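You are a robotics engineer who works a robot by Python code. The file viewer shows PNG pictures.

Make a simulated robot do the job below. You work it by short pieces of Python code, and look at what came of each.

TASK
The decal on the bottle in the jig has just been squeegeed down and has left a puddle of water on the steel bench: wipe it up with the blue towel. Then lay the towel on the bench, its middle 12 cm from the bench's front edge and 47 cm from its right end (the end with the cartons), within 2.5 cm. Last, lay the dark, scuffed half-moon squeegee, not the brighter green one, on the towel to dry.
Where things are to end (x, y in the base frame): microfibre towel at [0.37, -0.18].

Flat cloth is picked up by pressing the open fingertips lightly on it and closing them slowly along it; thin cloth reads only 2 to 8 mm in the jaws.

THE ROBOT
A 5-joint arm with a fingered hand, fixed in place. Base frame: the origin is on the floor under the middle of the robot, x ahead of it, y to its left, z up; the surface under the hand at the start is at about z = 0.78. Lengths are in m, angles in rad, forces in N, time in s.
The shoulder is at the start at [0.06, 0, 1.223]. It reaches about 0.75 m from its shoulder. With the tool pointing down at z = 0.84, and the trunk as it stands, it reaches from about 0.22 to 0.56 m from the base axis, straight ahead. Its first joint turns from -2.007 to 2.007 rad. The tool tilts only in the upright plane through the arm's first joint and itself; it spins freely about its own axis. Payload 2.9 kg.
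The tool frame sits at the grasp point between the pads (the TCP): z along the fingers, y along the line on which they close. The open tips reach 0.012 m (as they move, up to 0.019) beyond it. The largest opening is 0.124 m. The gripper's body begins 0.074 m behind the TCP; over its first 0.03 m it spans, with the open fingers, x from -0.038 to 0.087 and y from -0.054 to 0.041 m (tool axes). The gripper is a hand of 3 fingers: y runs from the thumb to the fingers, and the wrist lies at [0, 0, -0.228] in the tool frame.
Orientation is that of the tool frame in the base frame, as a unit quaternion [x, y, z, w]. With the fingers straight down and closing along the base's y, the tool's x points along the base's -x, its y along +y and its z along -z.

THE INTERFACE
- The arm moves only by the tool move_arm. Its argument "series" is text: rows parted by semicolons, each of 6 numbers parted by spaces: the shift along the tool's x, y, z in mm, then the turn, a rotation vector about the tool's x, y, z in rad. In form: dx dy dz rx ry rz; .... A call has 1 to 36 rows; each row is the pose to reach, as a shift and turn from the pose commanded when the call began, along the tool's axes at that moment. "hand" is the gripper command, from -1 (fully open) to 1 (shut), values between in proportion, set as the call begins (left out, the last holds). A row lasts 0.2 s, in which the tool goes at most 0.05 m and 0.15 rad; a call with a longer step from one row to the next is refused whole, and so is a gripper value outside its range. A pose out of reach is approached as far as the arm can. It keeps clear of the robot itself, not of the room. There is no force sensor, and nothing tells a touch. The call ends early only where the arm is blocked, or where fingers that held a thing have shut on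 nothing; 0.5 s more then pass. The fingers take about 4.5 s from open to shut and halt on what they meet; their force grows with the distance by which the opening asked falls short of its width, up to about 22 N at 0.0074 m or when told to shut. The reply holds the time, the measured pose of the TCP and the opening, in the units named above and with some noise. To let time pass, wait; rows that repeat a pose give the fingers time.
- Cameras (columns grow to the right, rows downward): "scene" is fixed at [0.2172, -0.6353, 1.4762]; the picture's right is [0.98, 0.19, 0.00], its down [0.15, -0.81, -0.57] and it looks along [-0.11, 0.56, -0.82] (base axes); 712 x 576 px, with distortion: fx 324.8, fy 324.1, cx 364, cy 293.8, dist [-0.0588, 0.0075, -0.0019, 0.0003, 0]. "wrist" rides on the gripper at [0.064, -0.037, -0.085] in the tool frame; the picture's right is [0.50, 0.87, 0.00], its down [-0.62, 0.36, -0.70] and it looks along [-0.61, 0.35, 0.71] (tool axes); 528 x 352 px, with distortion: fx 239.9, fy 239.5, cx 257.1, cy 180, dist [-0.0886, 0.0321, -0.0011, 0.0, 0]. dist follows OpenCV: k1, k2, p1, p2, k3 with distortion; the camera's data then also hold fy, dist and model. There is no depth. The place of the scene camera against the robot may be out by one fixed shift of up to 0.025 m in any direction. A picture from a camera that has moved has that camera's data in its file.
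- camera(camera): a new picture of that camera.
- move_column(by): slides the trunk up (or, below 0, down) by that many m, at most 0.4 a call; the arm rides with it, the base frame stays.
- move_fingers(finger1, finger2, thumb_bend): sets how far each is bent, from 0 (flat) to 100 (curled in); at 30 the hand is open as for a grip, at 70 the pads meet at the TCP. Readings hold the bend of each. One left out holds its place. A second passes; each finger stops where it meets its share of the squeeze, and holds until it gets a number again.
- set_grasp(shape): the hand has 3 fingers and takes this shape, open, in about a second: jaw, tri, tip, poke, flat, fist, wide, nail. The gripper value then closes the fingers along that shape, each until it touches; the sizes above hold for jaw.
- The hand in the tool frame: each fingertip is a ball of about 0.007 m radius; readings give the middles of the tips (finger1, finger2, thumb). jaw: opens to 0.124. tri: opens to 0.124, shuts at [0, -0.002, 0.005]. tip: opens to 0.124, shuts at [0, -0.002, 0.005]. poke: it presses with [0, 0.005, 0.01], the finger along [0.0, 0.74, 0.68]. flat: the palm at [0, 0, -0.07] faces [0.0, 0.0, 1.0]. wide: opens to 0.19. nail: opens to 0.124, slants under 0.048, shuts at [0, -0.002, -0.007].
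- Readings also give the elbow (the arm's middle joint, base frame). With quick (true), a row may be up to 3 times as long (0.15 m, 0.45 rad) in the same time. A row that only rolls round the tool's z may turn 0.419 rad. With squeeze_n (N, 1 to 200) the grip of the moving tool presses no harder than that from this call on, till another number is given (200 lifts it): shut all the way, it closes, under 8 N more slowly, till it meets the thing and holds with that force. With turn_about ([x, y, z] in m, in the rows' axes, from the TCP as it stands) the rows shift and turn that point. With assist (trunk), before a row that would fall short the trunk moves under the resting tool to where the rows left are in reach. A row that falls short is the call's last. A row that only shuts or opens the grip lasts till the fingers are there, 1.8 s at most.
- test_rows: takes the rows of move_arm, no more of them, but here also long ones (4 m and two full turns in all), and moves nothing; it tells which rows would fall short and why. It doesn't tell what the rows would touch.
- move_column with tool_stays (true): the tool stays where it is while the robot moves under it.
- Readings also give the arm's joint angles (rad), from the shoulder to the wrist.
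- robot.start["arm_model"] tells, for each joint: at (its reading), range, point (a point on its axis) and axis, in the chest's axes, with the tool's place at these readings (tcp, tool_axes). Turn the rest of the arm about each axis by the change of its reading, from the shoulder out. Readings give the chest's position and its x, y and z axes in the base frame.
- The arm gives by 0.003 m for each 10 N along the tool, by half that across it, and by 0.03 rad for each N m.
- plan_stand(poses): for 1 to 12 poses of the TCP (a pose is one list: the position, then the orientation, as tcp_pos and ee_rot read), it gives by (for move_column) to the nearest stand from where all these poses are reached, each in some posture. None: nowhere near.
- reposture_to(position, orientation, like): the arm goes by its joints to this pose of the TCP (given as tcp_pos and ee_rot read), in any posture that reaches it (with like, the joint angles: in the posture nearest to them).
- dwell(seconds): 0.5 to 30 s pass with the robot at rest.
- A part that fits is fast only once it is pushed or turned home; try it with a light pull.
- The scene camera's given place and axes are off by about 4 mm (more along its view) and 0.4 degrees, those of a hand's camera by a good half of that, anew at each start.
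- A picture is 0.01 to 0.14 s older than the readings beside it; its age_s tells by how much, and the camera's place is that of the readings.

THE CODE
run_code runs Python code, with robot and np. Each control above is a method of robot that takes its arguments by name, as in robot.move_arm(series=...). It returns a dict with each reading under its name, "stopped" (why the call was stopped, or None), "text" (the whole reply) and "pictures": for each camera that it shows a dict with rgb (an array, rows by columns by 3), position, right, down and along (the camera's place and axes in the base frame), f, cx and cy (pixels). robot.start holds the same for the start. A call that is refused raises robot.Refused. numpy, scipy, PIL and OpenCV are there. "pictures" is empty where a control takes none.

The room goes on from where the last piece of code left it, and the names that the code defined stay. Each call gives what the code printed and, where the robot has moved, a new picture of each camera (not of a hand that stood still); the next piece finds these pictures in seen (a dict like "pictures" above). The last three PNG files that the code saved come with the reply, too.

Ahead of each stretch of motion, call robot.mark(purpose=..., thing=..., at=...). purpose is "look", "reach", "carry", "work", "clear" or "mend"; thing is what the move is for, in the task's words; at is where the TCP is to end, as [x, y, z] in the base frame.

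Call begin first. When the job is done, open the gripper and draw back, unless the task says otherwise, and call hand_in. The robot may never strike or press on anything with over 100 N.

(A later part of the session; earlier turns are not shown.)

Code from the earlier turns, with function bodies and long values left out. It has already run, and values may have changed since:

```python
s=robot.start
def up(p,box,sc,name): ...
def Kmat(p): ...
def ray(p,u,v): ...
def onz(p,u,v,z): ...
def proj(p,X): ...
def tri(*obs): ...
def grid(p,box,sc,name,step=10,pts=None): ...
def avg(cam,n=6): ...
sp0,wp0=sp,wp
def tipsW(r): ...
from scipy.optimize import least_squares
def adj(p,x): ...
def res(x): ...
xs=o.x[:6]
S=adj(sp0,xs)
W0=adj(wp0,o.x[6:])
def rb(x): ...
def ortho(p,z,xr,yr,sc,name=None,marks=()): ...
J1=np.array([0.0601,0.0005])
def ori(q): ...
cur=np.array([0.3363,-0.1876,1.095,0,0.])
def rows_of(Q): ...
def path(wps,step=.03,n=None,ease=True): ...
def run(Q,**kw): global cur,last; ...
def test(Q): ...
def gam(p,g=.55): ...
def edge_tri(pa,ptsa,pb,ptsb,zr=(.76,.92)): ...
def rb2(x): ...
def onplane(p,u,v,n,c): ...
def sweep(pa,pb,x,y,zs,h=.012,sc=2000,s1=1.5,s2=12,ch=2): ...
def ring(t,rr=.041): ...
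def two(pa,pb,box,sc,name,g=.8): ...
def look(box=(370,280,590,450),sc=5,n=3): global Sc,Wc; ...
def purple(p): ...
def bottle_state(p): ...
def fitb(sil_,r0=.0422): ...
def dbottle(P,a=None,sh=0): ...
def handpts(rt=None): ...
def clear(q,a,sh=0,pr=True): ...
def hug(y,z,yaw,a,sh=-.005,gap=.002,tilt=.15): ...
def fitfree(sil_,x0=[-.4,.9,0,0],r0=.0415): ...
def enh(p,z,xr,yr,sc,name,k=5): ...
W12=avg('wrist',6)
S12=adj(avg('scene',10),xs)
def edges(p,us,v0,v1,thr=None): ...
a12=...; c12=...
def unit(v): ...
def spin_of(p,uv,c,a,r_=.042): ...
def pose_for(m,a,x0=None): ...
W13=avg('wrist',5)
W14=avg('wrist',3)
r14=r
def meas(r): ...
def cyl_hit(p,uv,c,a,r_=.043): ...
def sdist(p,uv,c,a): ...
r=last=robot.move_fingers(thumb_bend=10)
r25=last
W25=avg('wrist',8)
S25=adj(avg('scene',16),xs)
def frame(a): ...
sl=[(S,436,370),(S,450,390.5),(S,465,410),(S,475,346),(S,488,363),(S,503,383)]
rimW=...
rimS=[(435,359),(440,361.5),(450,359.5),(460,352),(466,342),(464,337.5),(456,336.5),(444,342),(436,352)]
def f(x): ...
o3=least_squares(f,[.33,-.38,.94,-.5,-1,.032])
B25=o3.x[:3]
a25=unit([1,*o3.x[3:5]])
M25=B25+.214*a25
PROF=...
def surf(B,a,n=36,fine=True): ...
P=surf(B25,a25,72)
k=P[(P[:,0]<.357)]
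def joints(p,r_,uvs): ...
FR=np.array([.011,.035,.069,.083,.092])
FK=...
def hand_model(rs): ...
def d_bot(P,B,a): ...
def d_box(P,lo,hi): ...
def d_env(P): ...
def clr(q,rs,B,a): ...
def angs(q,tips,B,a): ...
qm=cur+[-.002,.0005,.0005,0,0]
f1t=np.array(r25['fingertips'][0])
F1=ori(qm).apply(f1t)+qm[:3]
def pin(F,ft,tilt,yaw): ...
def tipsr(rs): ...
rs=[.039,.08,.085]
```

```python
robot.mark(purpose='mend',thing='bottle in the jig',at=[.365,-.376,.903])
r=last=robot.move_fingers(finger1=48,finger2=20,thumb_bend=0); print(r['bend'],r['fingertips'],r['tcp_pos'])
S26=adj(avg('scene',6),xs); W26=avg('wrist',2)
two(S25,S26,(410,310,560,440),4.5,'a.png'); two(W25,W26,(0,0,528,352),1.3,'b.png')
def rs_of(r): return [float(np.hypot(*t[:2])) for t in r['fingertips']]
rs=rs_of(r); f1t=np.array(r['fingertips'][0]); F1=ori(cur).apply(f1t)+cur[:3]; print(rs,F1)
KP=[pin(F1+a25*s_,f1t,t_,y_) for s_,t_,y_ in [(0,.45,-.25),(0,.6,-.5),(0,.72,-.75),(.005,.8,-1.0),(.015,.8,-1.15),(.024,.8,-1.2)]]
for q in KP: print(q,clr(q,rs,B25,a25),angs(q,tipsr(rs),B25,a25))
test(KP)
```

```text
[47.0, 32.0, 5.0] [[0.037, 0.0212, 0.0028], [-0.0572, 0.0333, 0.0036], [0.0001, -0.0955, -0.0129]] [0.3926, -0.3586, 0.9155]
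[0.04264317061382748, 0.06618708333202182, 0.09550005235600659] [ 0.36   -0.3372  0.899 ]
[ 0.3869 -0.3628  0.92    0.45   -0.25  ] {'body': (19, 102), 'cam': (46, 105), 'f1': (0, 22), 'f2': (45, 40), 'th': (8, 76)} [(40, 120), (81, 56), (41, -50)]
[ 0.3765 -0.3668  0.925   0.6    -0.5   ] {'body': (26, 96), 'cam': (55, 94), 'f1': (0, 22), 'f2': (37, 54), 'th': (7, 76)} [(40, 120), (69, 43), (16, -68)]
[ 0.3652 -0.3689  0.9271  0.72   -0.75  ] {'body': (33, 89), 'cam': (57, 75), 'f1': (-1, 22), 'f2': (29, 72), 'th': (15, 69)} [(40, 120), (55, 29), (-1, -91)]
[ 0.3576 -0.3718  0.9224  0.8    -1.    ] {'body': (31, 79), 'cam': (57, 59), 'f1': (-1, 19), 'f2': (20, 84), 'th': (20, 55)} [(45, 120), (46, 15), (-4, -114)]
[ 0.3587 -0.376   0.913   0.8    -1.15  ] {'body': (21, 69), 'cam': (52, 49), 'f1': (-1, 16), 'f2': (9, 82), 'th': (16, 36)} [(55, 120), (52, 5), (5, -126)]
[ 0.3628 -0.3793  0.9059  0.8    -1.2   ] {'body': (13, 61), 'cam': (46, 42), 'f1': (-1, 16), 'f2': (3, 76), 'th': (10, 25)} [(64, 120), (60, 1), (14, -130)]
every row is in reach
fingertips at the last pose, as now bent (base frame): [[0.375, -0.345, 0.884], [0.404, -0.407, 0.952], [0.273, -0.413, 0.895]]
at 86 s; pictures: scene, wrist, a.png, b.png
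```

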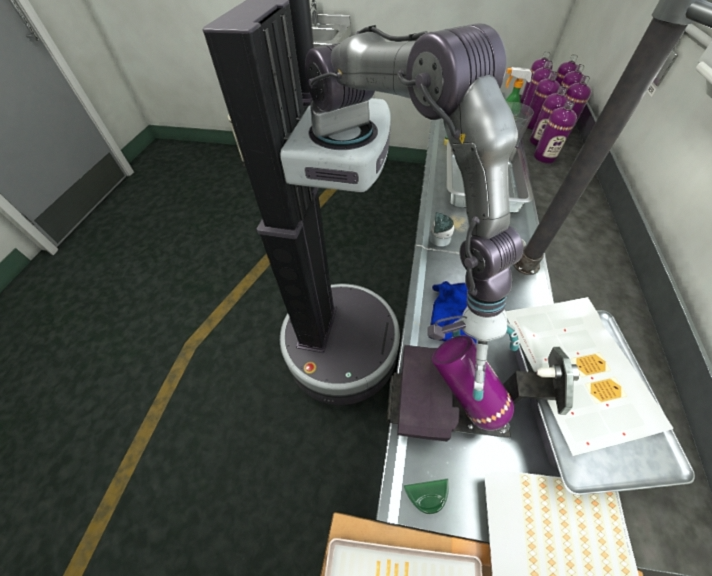

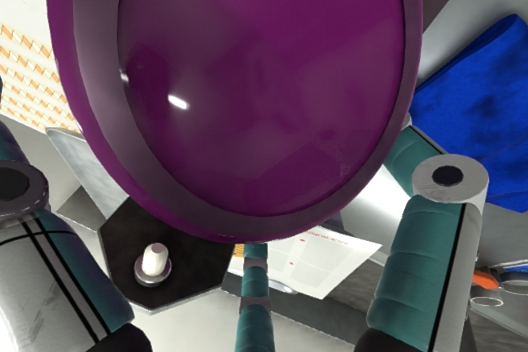

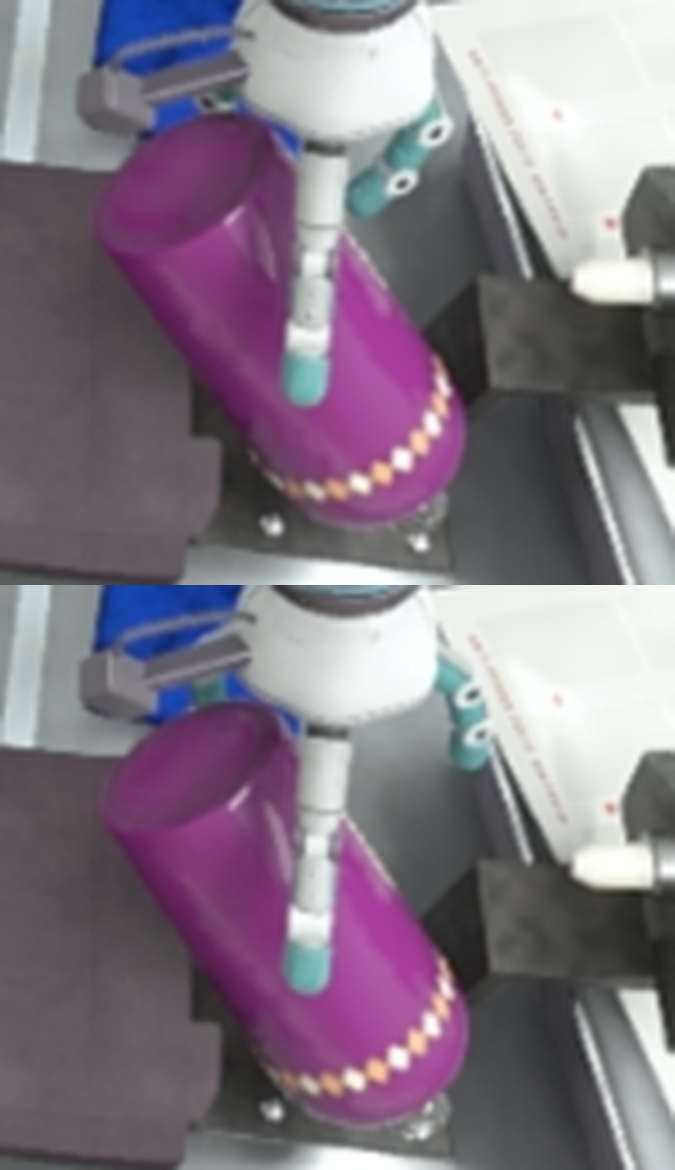

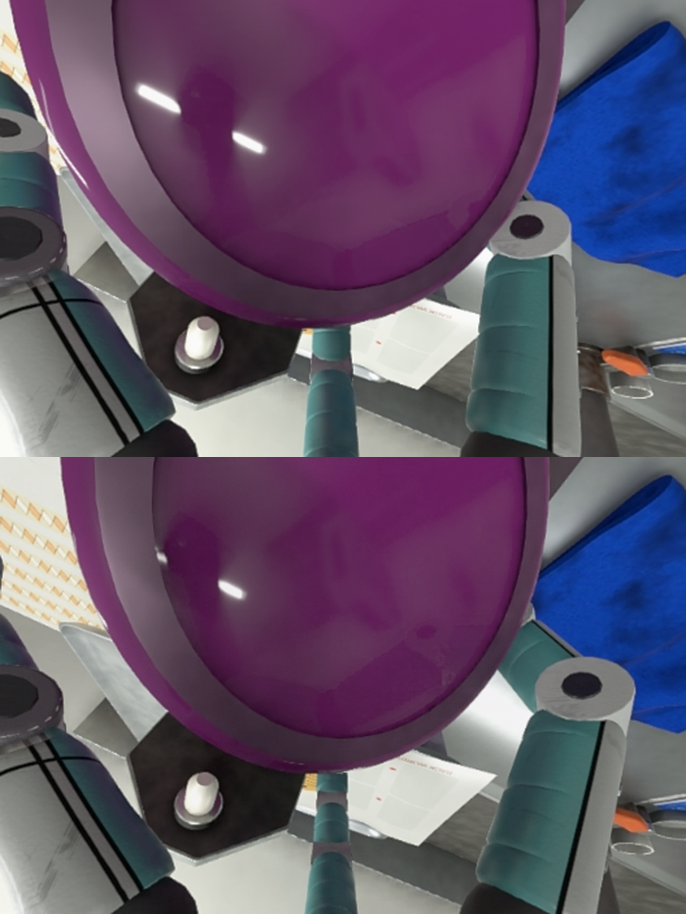

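```python
def fitbase(pw,rimW_,sl_,x0,dia=()):
    def f(x):
        B=x[:3]; a=unit([1,x[3],x[4]]); out=[(sdist(p,(u,v),B,a)-.0425)/.001 for p,u,v in sl_]
        out+=[(np.linalg.norm(onplane(pw,*uv,a,B)-B)-.0331)/.0005 for uv in rimW_]
        return out
    o_=least_squares(f,x0); B=o_.x[:3]; a=unit([1,*o_.x[3:5]]); print(B,a,B+.214*a,np.round(o_.fun,1)); return B,a,o_.x
def scene_sil(p,B,a,ts=(.02,.05,.09,.125)):
    # outline points found along the normals of the predicted outline
    from scipy.ndimage import map_coordinates as mc
    m=purple(p); out=[]
    for t in ts:
        c=B+t*a; n=unit(np.cross(a,c-p['position']))
        for sg in(1,-1):
            rr=np.linspace(.03,.056,53); uv=proj(p,c+sg*rr[:,None]*n); val=mc(m,[uv[:,1],uv[:,0]],order=1)
            if val[:8].mean()<35 or val[-6:].mean()>18: continue
            i=np.where(val>20)[0].max(); out.append((p,*uv[i]))
    return out
sl=scene_sil(S26,B25,a25); print([np.round(x[1:],1) for x in sl])
sl=[x for x in sl if not 472<x[1]<486]
B26,a26,x26=fitbase(W26,[(118,10),(121,64),(135,118),(169,175),(215,208),(262,216),(323,196),(369,145),(396,79),(405,10)],sl,o3.x[:5])
for q in KP: print(q,clr(q,rs,B26,a26),angs(q,tipsr(rs),B26,a26))
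assert np.linalg.norm(B26-B25)<.012 and min(clr(q,rs,B26,a26)['th'][0] for q in KP[:3])>3
r=run(path(KP[:3],n=9))
S27=adj(avg('scene',6),xs); W27=avg('wrist',3)
two(S26,S27,(410,310,560,440),4.5,'a.png'); grid(gam(W27,.7),(0,0,528,352),2.2,'b.png',step=20,pts=surf(B26,a26,24,False)[:24])
```

```text
[array([436.2, 367.9]), array([443.7, 379.7]), array([491.8, 369.5]), array([454.3, 394.2]), array([501. , 381.7]), array([463. , 406.5])]
[ 0.3327 -0.3679  0.9381] [ 0.6518 -0.3877 -0.6518] [ 0.4722 -0.4509  0.7986] [-1.4 -0.2 -1.  -0.8  1.3 -0.7 -0.2 -1.  -0.9  0.4  1.4  1.1 -0.4 -3.3
 -1.5  3.9]
[ 0.3869 -0.3628  0.92    0.45   -0.25  ] {'body': (23, 102), 'cam': (50, 105), 'f1': (-2, 22), 'f2': (45, 40), 'th': (11, 76)} [(33, 122), (74, 58), (39, -48)]
[ 0.3765 -0.3668  0.925   0.6    -0.5   ] {'body': (31, 96), 'cam': (59, 94), 'f1': (-3, 22), 'f2': (37, 54), 'th': (12, 76)} [(34, 122), (63, 44), (14, -67)]
[ 0.3652 -0.3689  0.9271  0.72   -0.75  ] {'body': (37, 89), 'cam': (62, 75), 'f1': (-3, 22), 'f2': (29, 72), 'th': (20, 69)} [(34, 122), (50, 30), (-3, -88)]
[ 0.3576 -0.3718  0.9224  0.8    -1.    ] {'body': (36, 79), 'cam': (61, 59), 'f1': (-3, 19), 'f2': (20, 84), 'th': (24, 55)} [(39, 122), (42, 15), (-6, -110)]
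[ 0.3587 -0.376   0.913   0.8    -1.15  ] {'body': (26, 69), 'cam': (55, 49), 'f1': (-3, 16), 'f2': (12, 82), 'th': (20, 36)} [(49, 122), (48, 5), (2, -122)]
[ 0.3628 -0.3793  0.9059  0.8    -1.2   ] {'body': (18, 61), 'cam': (49, 42), 'f1': (-2, 16), 'f2': (5, 76), 'th': (14, 25)} [(58, 121), (56, 2), (11, -126)]
stopped None t 88.5 cmd [ 0.3652 -0.3689  0.9271  0.72   -0.75  ] tcp [0.3652, -0.3686, 0.9275] err [0.     0.0003 0.0004] rot err [ 0.002  -0.0004 -0.0017] open 0.1072 bend [47.0, 20.0, 0.0] 
 tips [[0.037, 0.0212, 0.0028], [-0.0677, 0.0396, -0.0004], [0.0004, -0.0944, -0.0131]] j [0.88, 1.115, 0.0, 1.957, 0.0, -0.651, -1.698]
at 88 s; pictures: scene, wrist, a.png, b.png
```

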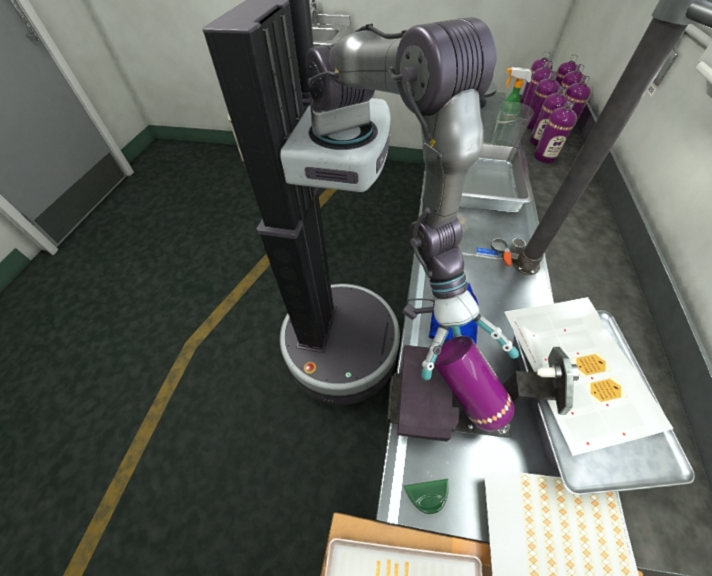

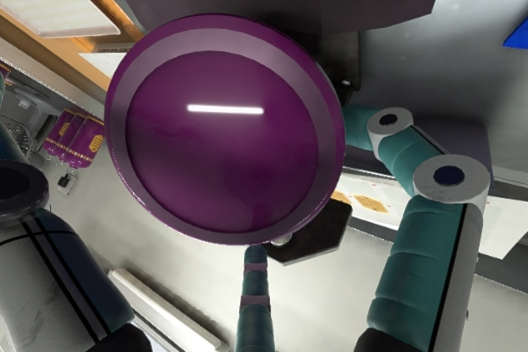

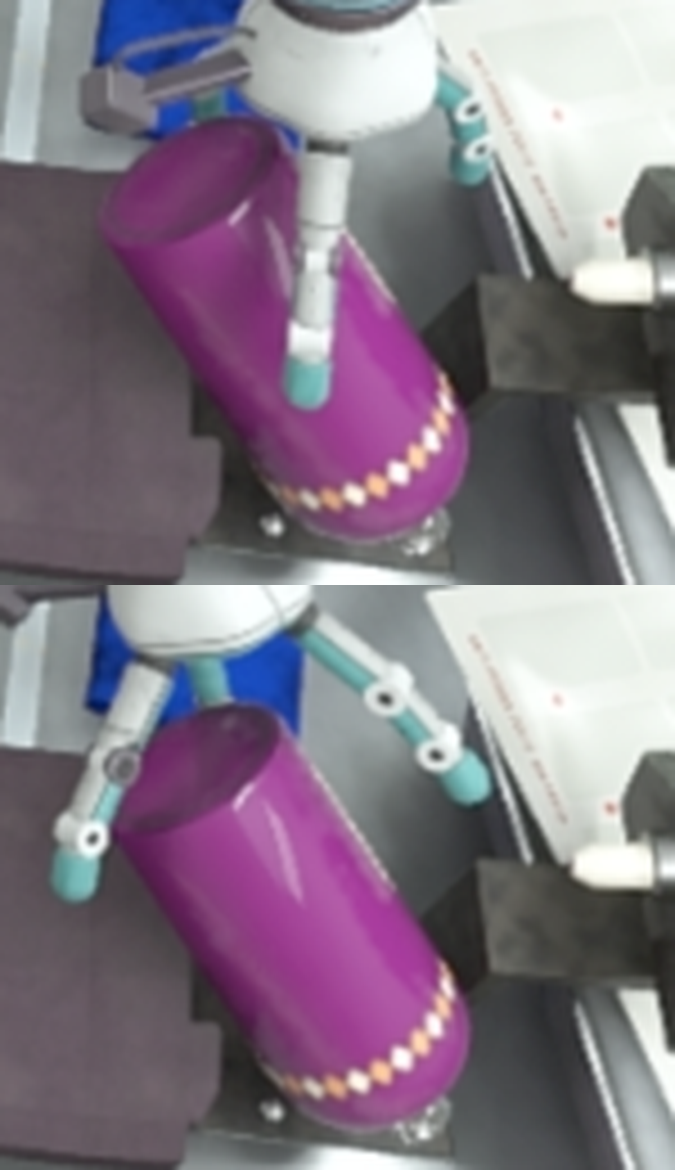

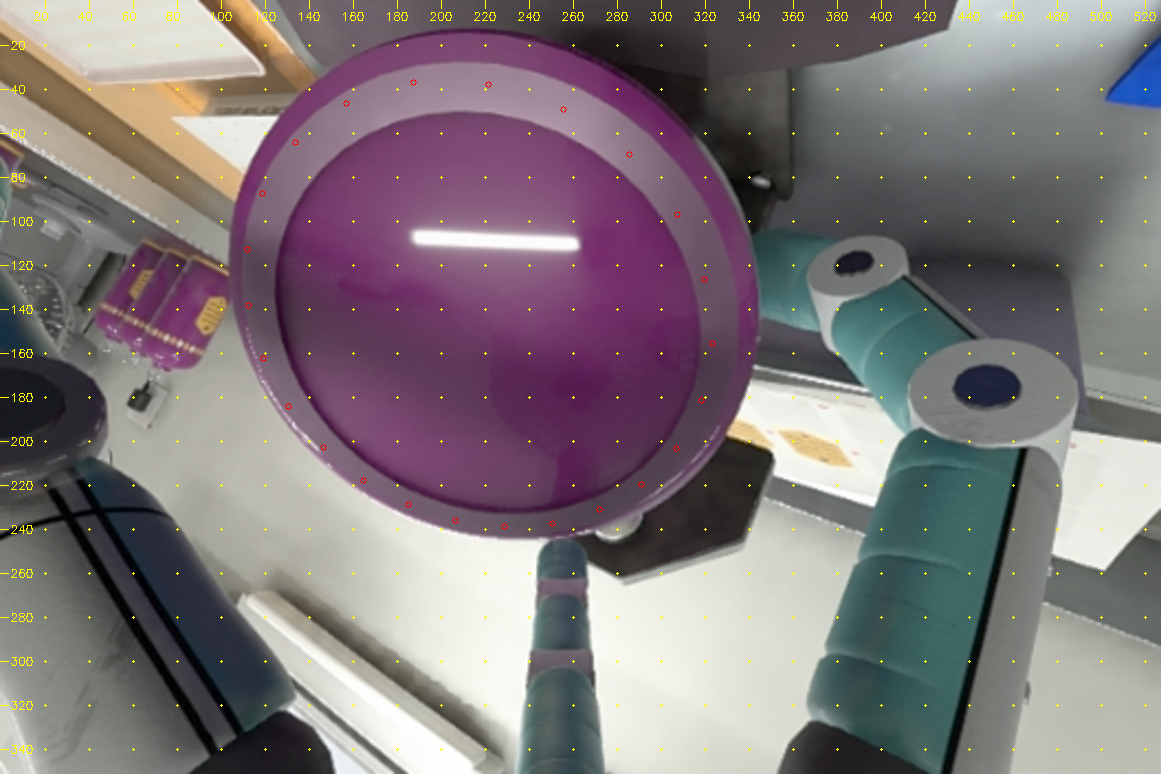

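```python
sl=scene_sil(S27,B26,a26)
B27,a27,x27=fitbase(W27,[(210,50),(170,58),(140,81),(125,125),(135,175),(170,215),(235,232),(280,220),(305,195),(318,150),(305,102),(265,63)],sl,x26)
rs=rs_of(last)
KP2=[pin(F1+a27*s_,f1t,t_,y_) for s_,t_,y_ in [(.005,.79,-1.0),(.016,.8,-1.17),(.028,.8,-1.22)]]
for q in KP2: print(q,clr(q,rs,B27,a27),angs(q,tipsr([rs[0],.05,.055]),B27,a27))
c=clr(KP2[-1],rs,B27,a27); assert c['body'][0]>6 and c['f2'][0]>3 and c['th'][0]>3
r=run(path(KP2,n=9))
S28=adj(avg('scene',6),xs); W28=avg('wrist',3)
two(S27,S28,(410,310,560,440),4.5,'a.png'); grid(gam(W28,.7),(0,0,528,352),2.2,'b.png',step=20,pts=surf(B27,a27,24,False)[:24])
```

```text
[ 0.3323 -0.3656  0.9371] [ 0.6584 -0.4318 -0.6165] [ 0.4732 -0.458   0.8052] [-0.9 -0.6 -2.5 -0.4 -1.5 -0.2  0.9 -0.9 -0.8 -0.3  0.3 -0.7 -0.   1.
 -1.   0.4 -0.  -0.   0.3  0.1]
[ 0.3578 -0.3724  0.9224  0.79   -1.    ] {'body': (35, 80), 'cam': (61, 59), 'f1': (-4, 20), 'f2': (25, 90), 'th': (24, 55)} [(37, 124), (43, 18), (20, -106)]
[ 0.3585 -0.3777  0.9126  0.8    -1.17  ] {'body': (25, 69), 'cam': (54, 49), 'f1': (-4, 16), 'f2': (14, 89), 'th': (20, 35)} [(48, 124), (49, 5), (28, -121)]
[ 0.3646 -0.383   0.904   0.8    -1.22  ] {'body': (13, 59), 'cam': (45, 39), 'f1': (-4, 17), 'f2': (6, 80), 'th': (11, 22)} [(60, 124), (60, 1), (40, -125)]
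stopped None t 90.7 cmd [ 0.3646 -0.383   0.904   0.8    -1.22  ] tcp [0.3635, -0.3813, 0.9052] err [-0.0011  0.0017  0.0012] rot err [-0.0015 -0.0038 -0.001 ] open 0.1076 bend [47.0, 20.0, 0.0] 
 tips [[0.0372, 0.022, 0.0023], [-0.0677, 0.0396, -0.0004], [0.0004, -0.0944, -0.0131]] j [0.899, 1.232, 0.0, 1.899, 0.0, -0.792, -1.248]
at 91 s; pictures: scene, wrist, a.png, b.png
```

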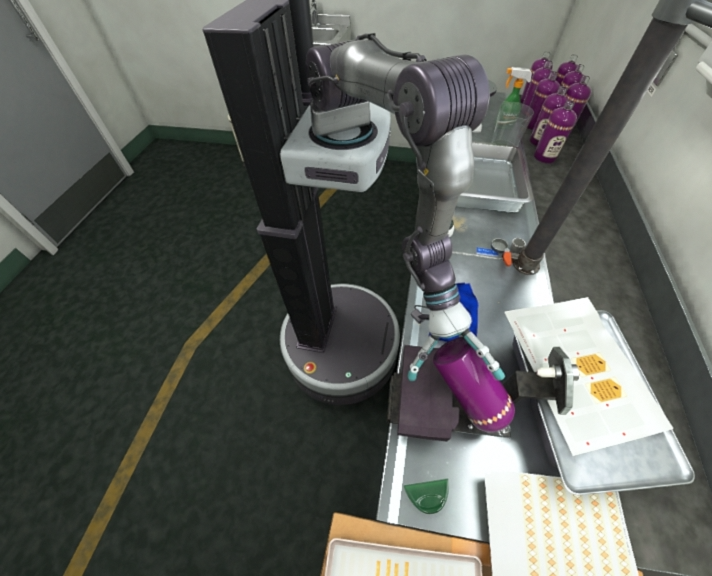

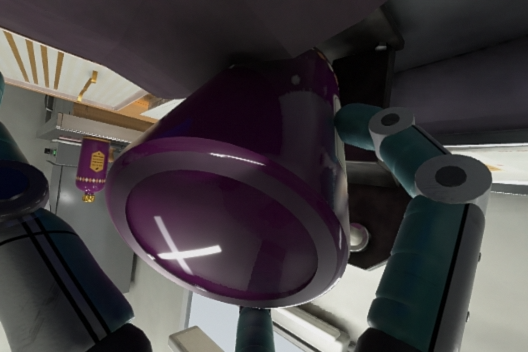

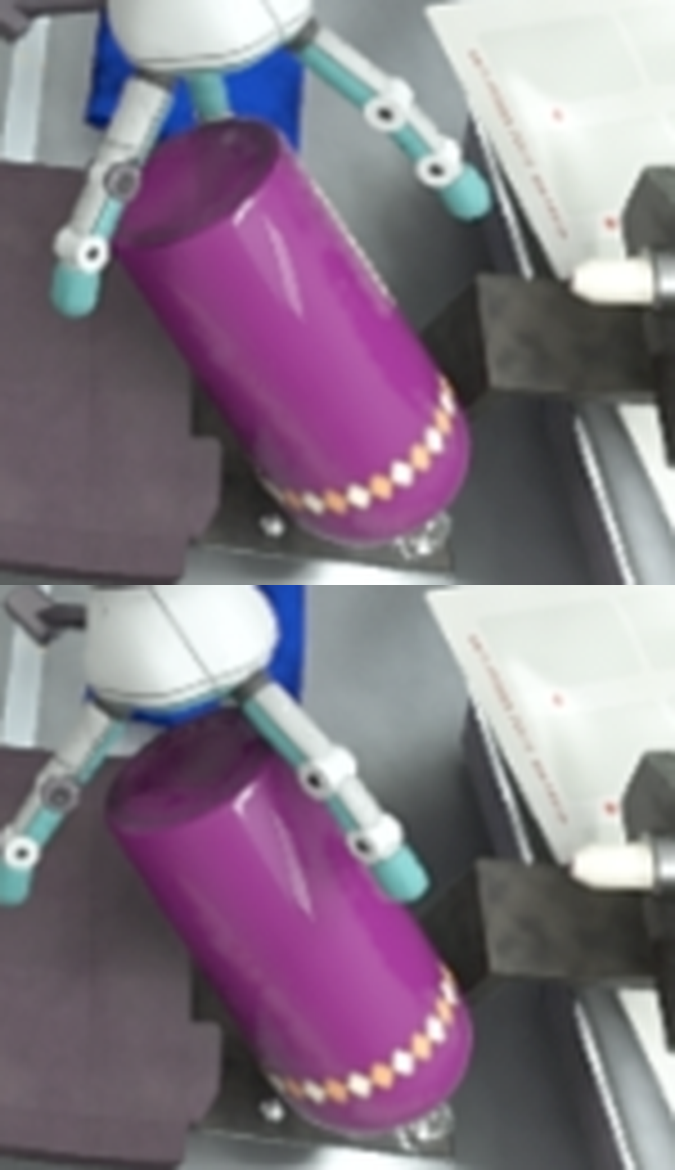

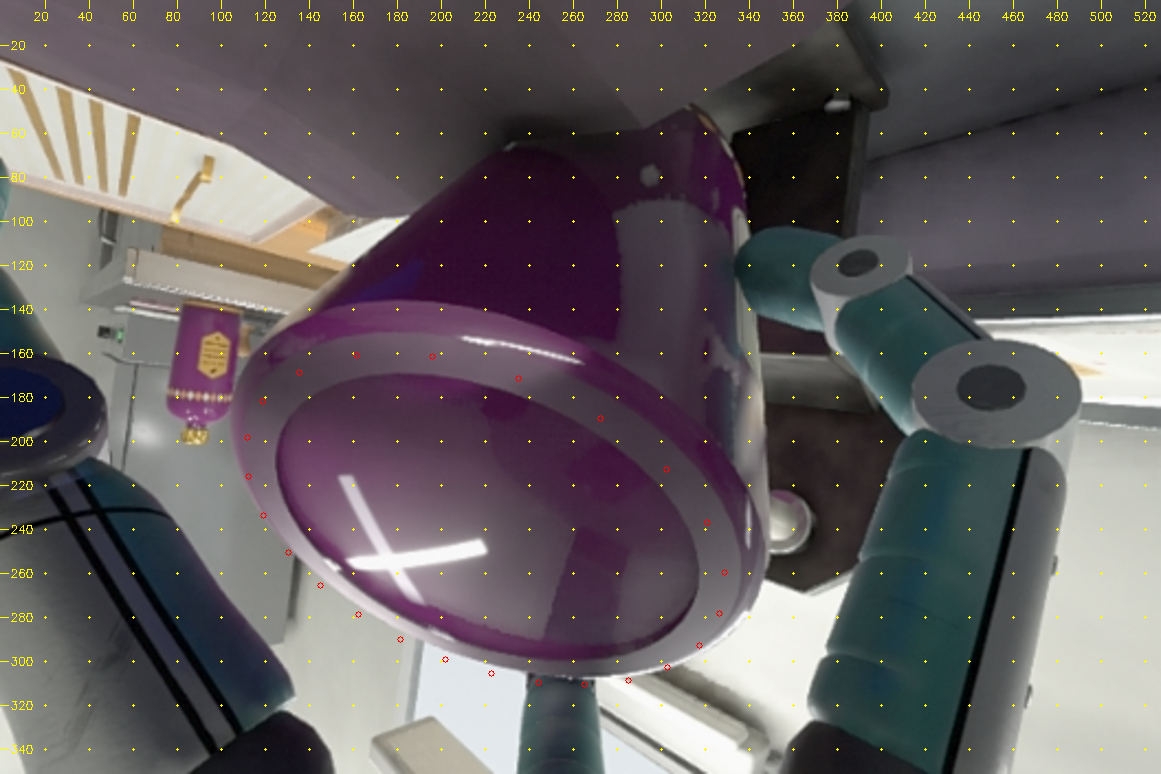

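```python
r=last=robot.move_fingers(finger1=48,finger2=34,thumb_bend=36); print(r['bend'],r['fingertips'],r['tcp_pos'])
Sx=adj(avg('scene',4),xs); Wx=avg('wrist',2)
two(S28,Sx,(410,310,560,440),4.5,'a.png'); two(W28,Wx,(0,0,528,352),1.4,'b.png',.6)
```

```text
[49.0, 34.0, 37.0] [[0.034, 0.02, 0.0034], [-0.0559, 0.0321, 0.0044], [-0.0003, -0.06, 0.005]] [0.3635, -0.3818, 0.9042]
at 92 s; pictures: scene, wrist, a.png, b.png
```

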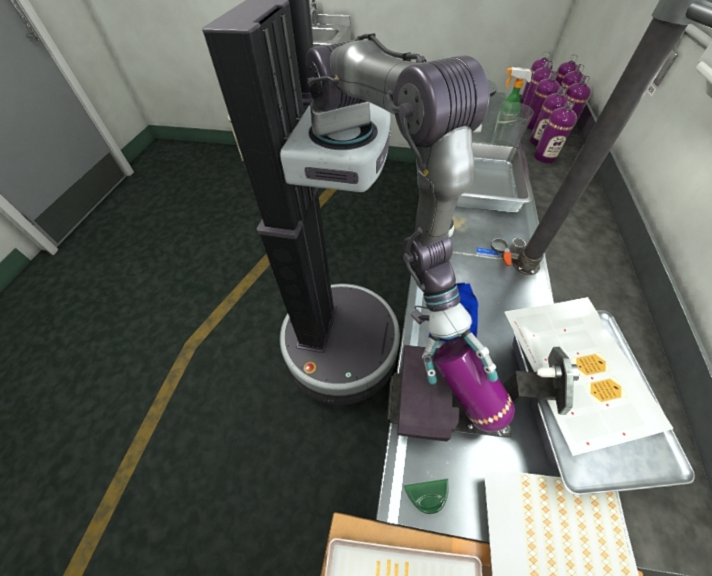

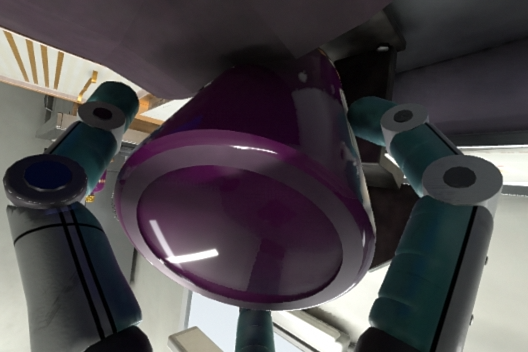

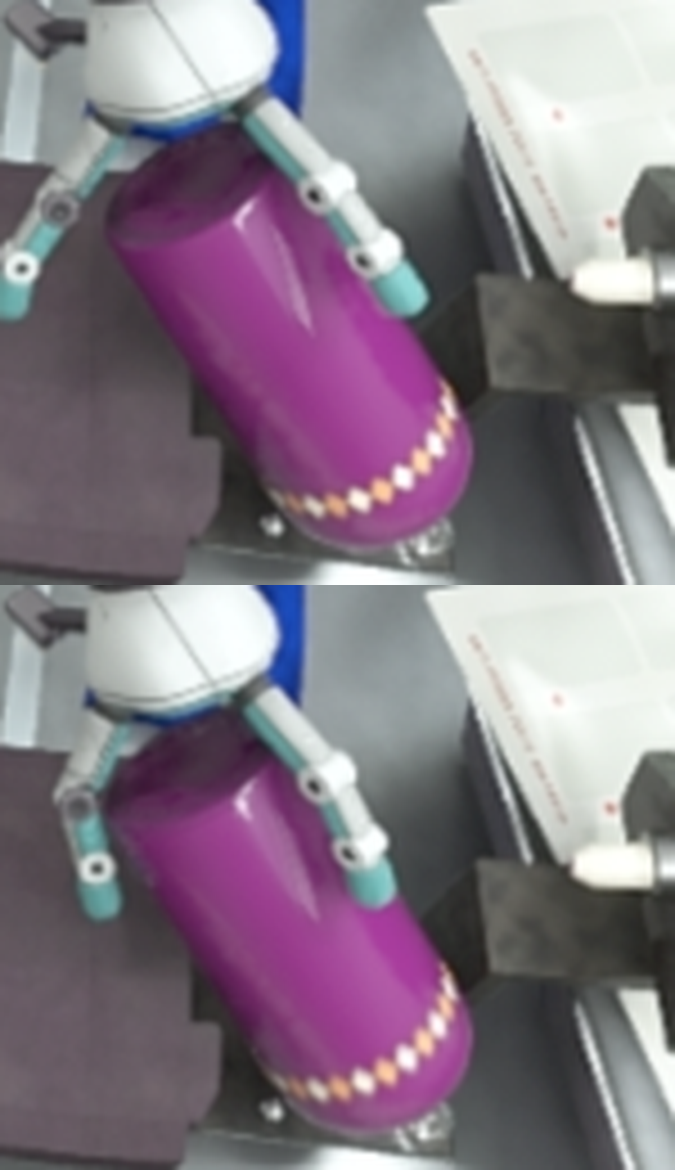

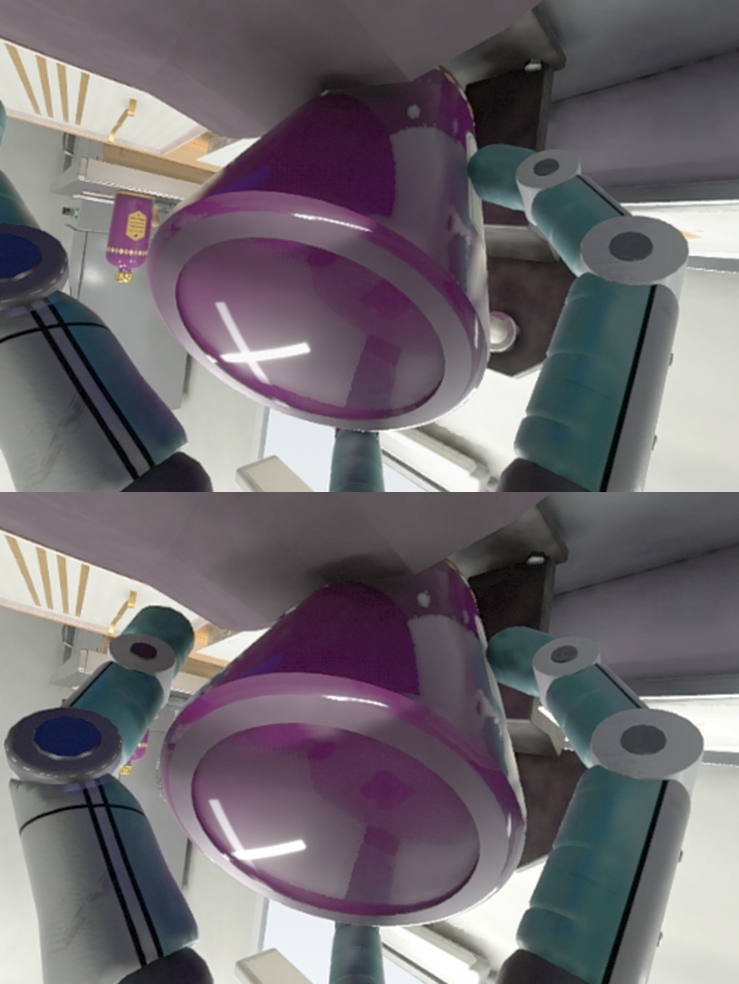

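```python
r=last=robot.move_fingers(finger1=65,finger2=60,thumb_bend=60); print(r['bend'],r['fingertips'],r['tcp_pos'],r['opening'])
S29=adj(avg('scene',6),xs); W29=avg('wrist',3); r29=r
two(Sx,S29,(410,310,560,440),4.5,'a.png'); grid(gam(W29,.6),(0,0,528,352),2.2,'b.png',step=20)
```

```text
[41.0, 43.0, 53.0] [[0.0446, 0.0255, 0.006], [-0.0413, 0.0237, 0.007], [0.0003, -0.0384, 0.0066]] [0.3627, -0.3815, 0.9047] 0.0617
at 94 s; pictures: scene, wrist, a.png, b.png
```

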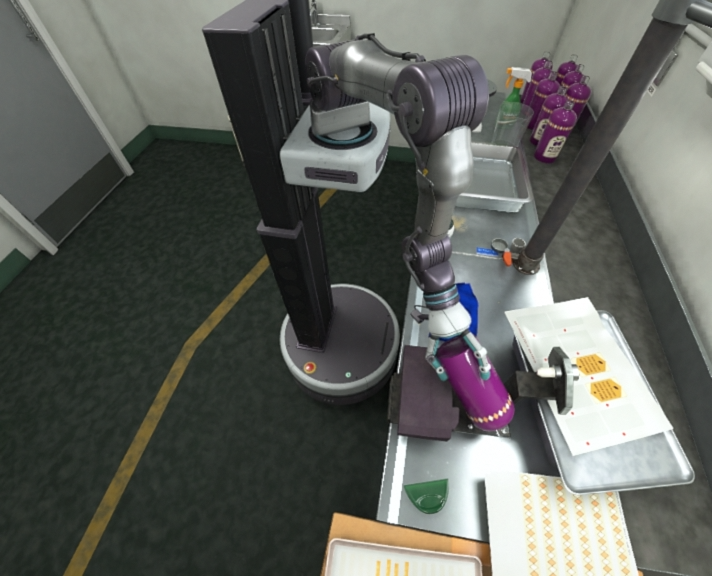

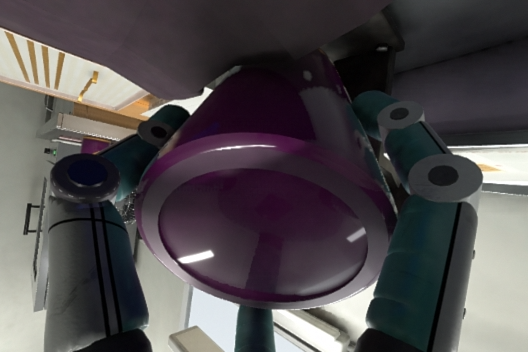

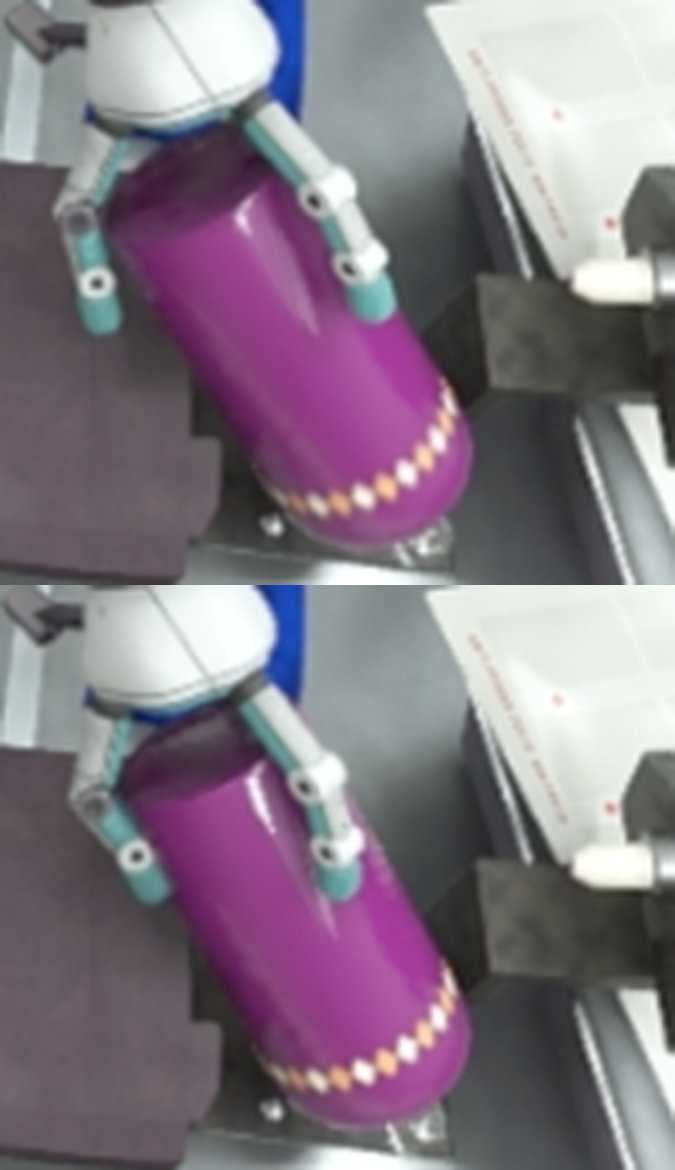

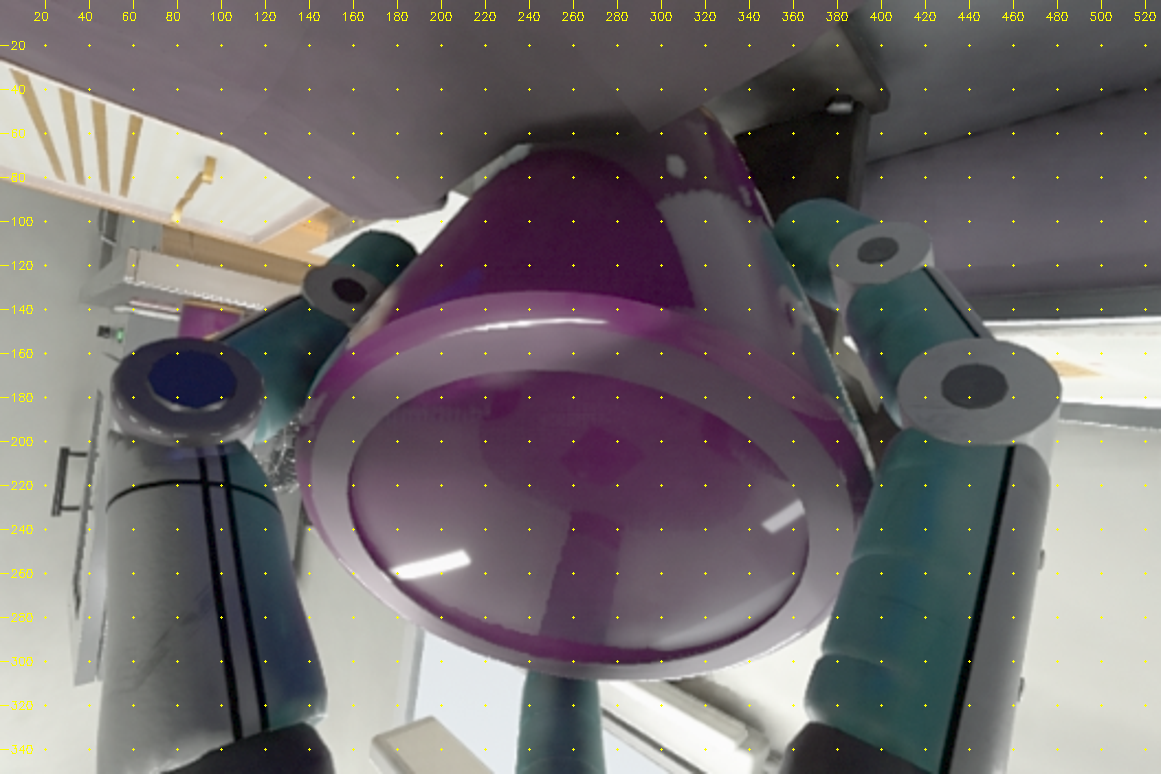

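```python
sl=[x for x in scene_sil(S29,B27,a27,ts=(.07,.09,.11,.13))]+[(W29,212,88),(W29,190,115),(W29,352,100),(W29,372,150)]
B29,a29,x29=fitbase(W29,[(158,222),(170,190),(200,174),(243,167),(290,174),(330,191),(360,220),(367,245),(355,275),(320,295),(280,301),(230,292),(190,272),(168,250)],sl,x27)
sl=[x for x in scene_sil(S28,B27,a27,ts=(.07,.09,.11,.13))]+[(W28,200,88),(W28,160,120),(W28,339,100),(W28,347,190)]
B28,a28,x28=fitbase(W28,[(125,210),(140,180),(185,169),(240,181),(285,207),(311,236),(317,265),(300,290),(265,297),(210,287),(160,262),(135,238)],sl,x27)
lw=spin_of(W12,(155,150),c12,a12,.0425)-spin_of(W13,(245,12),c12,a12,.0425); print('label width',lw,'edge',spin_of(W13,(245,12),c12,a12,.0425))
print('far edge now',spin_of(W28,(335,140),B28,a28,.0425),spin_of(W28,(340,190),B28,a28,.0425),'near edge',spin_of(S,(489,365.5),B27,a27,.0425))
tp,Rm=meas(r29); Bt=Rm.inv().apply(B29-tp); at=Rm.inv().apply(a29); Mt=Bt+.214*at; print(Bt,at,angs(cur,np.array(r29['fingertips']),B29,a29))
for yaw in (-2.3,-2.55,-2.8):
  for tilt in (1.25,1.35,1.45):
    q=np.array([.36,-.04,.83,tilt,yaw]); a_=ori(q).apply(at); B_=ori(q).apply(Bt)+q[:3]
    print(q,a_,angs(q,np.array(r29['fingertips']),B_,a_))
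q=np.array([.36,-.04,.835,1.35,-2.6]); test([q]); print(robot.plan_stand(poses=[list(q[:3])+list(ori(q).as_quat())])['text'])
```

```text
[ 0.3381 -0.3543  0.9329] [ 0.621  -0.4759 -0.6227] [ 0.471  -0.4562  0.7997] [-0.1 -0.2  1.5 -0.2  1.5 -0.3  2.2  0.7  0.4 -0.1  0.2  0.  -1.2 -0.7
 -0.3  0.6  1.   0.5 -0.2 -1.3 -0.2 -0.3  0.8  0.9]
[ 0.3332 -0.3659  0.9349] [ 0.6438 -0.407  -0.648 ] [ 0.4709 -0.453   0.7962] [-4.1 -1.  -2.8 -1.2  1.  -1.4  3.3 -1.5 -0.7 -0.9 -0.9 -0.1  0.2 -0.9
 -0.5  0.1  0.3  0.6  0.2  1.2 -0.9 -2.8  1.3  2.6]
label width 83.82182755940886 edge -24.39343990713874
far edge now 126.53941634243687 122.55176239007774 near edge 36.82161118888893
[ 0.0042 -0.0039 -0.0459] [-0.017   0.2049  0.9786] [(58, 128), (61, -8), (47, -113)]
[ 0.36 -0.04  0.83  1.25 -2.3 ] [ 0.9532 -0.2588 -0.1566] [(56, 34), (58, -102), (44, 152)]
[ 0.36 -0.04  0.83  1.35 -2.3 ] [ 0.9638 -0.2602 -0.0581] [(56, 33), (58, -103), (44, 151)]
[ 0.36 -0.04  0.83  1.45 -2.3 ] [ 0.9646 -0.2603  0.041 ] [(56, 32), (58, -104), (44, 150)]
[ 0.36 -0.04  0.83  1.25 -2.55] [ 0.9369 -0.2925 -0.1916] [(56, 20), (58, -116), (44, 138)]
[ 0.36 -0.04  0.83  1.35 -2.55] [ 0.951  -0.2944 -0.0941] [(56, 19), (58, -117), (44, 137)]
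[ 0.36 -0.04  0.83  1.45 -2.55] [ 0.9555 -0.295   0.0044] [(56, 18), (58, -118), (44, 136)]
[ 0.36 -0.04  0.83  1.25 -2.8 ] [ 0.9196 -0.3158 -0.2339] [(56, 7), (58, -130), (44, 124)]
[ 0.36 -0.04  0.83  1.35 -2.8 ] [ 0.938  -0.3183 -0.1375] [(56, 6), (58, -131), (44, 123)]
[ 0.36 -0.04  0.83  1.45 -2.8 ] [ 0.9468 -0.3195 -0.0398] [(56, 4), (58, -132), (44, 122)]
would fall short: row 1 (row 1: the arm can't take that pose from this posture; short by 0.34 m and 1.85 rad; no clear posture reaches the last pose from here; with assist the robot looks for a place from which the rows are in reach)
fingertips at the last pose, as now bent (base frame): [[0.377, -0.035, 0.884], [0.357, -0.084, 0.818], [0.365, -0.01, 0.811]]
by: None
at 94 s; pictures: scene, wrist
```

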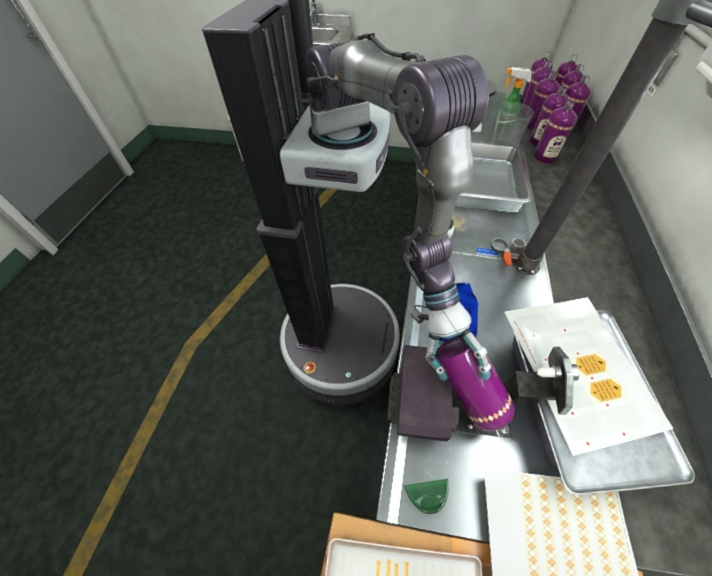

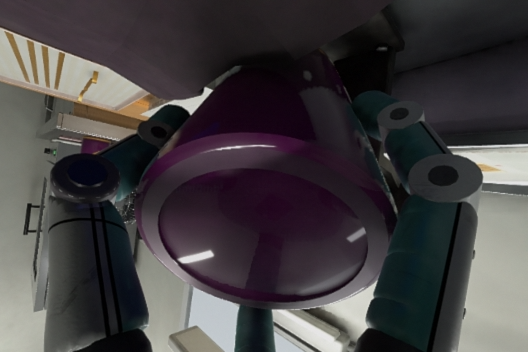

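```python
am=s['arm_model']; pts=np.array(am['point']); print(np.linalg.norm(pts[3]-pts[1]),np.linalg.norm(pts[5]-pts[3]))
for rad in (.30,.33,.36,.39,.42):
    for tilt in (1.0,1.15,1.3,1.4):
        az_=np.radians(-14); q=np.array([J1[0]+rad*np.cos(az_),rad*np.sin(az_),.826+.1*(1.42-tilt),tilt,-2.5])
        t=robot.test_rows(series=rows_of([[.36,-.3,1.0,.9,-1.7],q+[0,0,.06,0,0],q]))['text'].split('\n')[0]
        print(rad,tilt,t[:230],'|',robot.plan_stand(poses=[list(q[:3])+list(ori(q).as_quat())])['text'])
ortho(W0,.78,(.24,.66),(-.3,.2),2200,'a.png')
```

```text
0.2956895331255403 0.22862114950284018
0.3 1.0 would fall short: row 2, 3 (row 2: the arm can't take that pose from this posture; short by 0.208 m and 0.977 rad; the last pose is in reach with the trunk moved by 0.05 m; with assist the robot looks for a place from which the ro | by: 0.0
0.3 1.15 would fall short: row 2, 3 (row 2: the arm can't take that pose from this posture; short by 0.232 m and 1.117 rad; the last pose is in reach with the trunk moved by -0.75 m; with assist the robot looks for a place from which the r | by: None
0.3 1.3 would fall short: row 2, 3 (row 2: the arm can't take that pose from this posture; short by 0.24 m and 1.204 rad; no clear posture reaches the last pose from here; with assist the robot looks for a place from which the rows are in | by: None
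0.3 1.4 would fall short: row 2, 3 (row 2: the arm can't take that pose from this posture; short by 0.244 m and 1.257 rad; no clear posture reaches the last pose from here; with assist the robot looks for a place from which the rows are i | by: None
0.33 1.0 would fall short: row 2, 3 (row 2: the arm can't take that pose from this posture; short by 0.192 m and 0.942 rad; another posture of the arm reaches the last pose; with assist the robot looks for a place from which the rows are i | by: 0.0
0.33 1.15 would fall short: row 2, 3 (row 2: the arm can't take that pose from this posture; short by 0.217 m and 1.082 rad; the last pose is in reach with the trunk moved by 0.05 m; with assist the robot looks for a place from which the ro | by: None
0.33 1.3 would fall short: row 2, 3 (row 2: the arm can't take that pose from this posture; short by 0.235 m and 1.204 rad; no clear posture reaches the last pose from here; with assist the robot looks for a place from which the rows are i | by: None
0.33 1.4 would fall short: row 2, 3 (row 2: the arm can't take that pose from this posture; short by 0.238 m and 1.257 rad; no clear posture reaches the last pose from here; with assist the robot looks for a place from which the rows are i | by: None
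0.36 1.0 would fall short: row 2 (row 2: the arm can't take that pose from this posture; short by 0.18 m and 0.89 rad; another posture of the arm reaches the last pose; with assist the robot looks for a place from which the rows are in rea | by: 0.0
0.36 1.15 would fall short: row 2, 3 (row 2: the arm can't take that pose from this posture; short by 0.215 m and 1.082 rad; another posture of the arm reaches the last pose; with assist the robot looks for a place from which the rows are i | by: 0.0
0.36 1.3 would fall short: row 2, 3 (row 2: the arm can't take that pose from this posture; short by 0.232 m and 1.204 rad; the last pose is in reach with the trunk moved by 0.05 m; with assist the robot looks for a place from which the ro | by: -0.5
0.36 1.4 would fall short: row 2, 3 (row 2: the arm can't take that pose from this posture; short by 0.236 m and 1.257 rad; no clear posture reaches the last pose from here; with assist the robot looks for a place from which the rows are i | by: None
0.39 1.0 would fall short: row 2 (row 2: the arm can't take that pose from this posture; short by 0.162 m and 0.803 rad; another posture of the arm reaches the last pose; with assist the robot looks for a place from which the rows are in r | by: 0.0
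0.39 1.15 would fall short: row 2 (row 2: the arm can't take that pose from this posture; short by 0.216 m and 1.082 rad; another posture of the arm reaches the last pose; with assist the robot looks for a place from which the rows are in r | by: 0.0
0.39 1.3 would fall short: row 2, 3 (row 2: the arm can't take that pose from this posture; short by 0.232 m and 1.187 rad; another posture of the arm reaches the last pose; with assist the robot looks for a place from which the rows are i | by: 0.0
0.39 1.4 would fall short: row 2, 3 (row 2: the arm can't take that pose from this posture; short by 0.238 m and 1.257 rad; another posture of the arm reaches the last pose; with assist the robot looks for a place from which the rows are i | by: 0.0
0.42 1.0 would fall short: row 2 (row 2: the arm can't take that pose from this posture; short by 0.145 m and 0.698 rad; another posture of the arm reaches the last pose; with assist the robot looks for a place from which the rows are in r | by: 0.0
0.42 1.15 would fall short: row 2 (row 2: the arm can't take that pose from this posture; short by 0.21 m and 1.03 rad; another posture of the arm reaches the last pose; with assist the robot looks for a place from which the rows are in rea | by: 0.0
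0.42 1.3 would fall short: row 2, 3 (row 2: the arm can't take that pose from this posture; short by 0.228 m and 1.152 rad; another posture of the arm reaches the last pose; with assist the robot looks for a place from which the rows are i | by: 0.0
0.42 1.4 would fall short: row 2, 3 (row 2: the arm can't take that pose from this posture; short by 0.242 m and 1.257 rad; another posture of the arm reaches the last pose; with assist the robot looks for a place from which the rows are i | by: 0.0
at 94 s; pictures: scene, wrist, a.png
```

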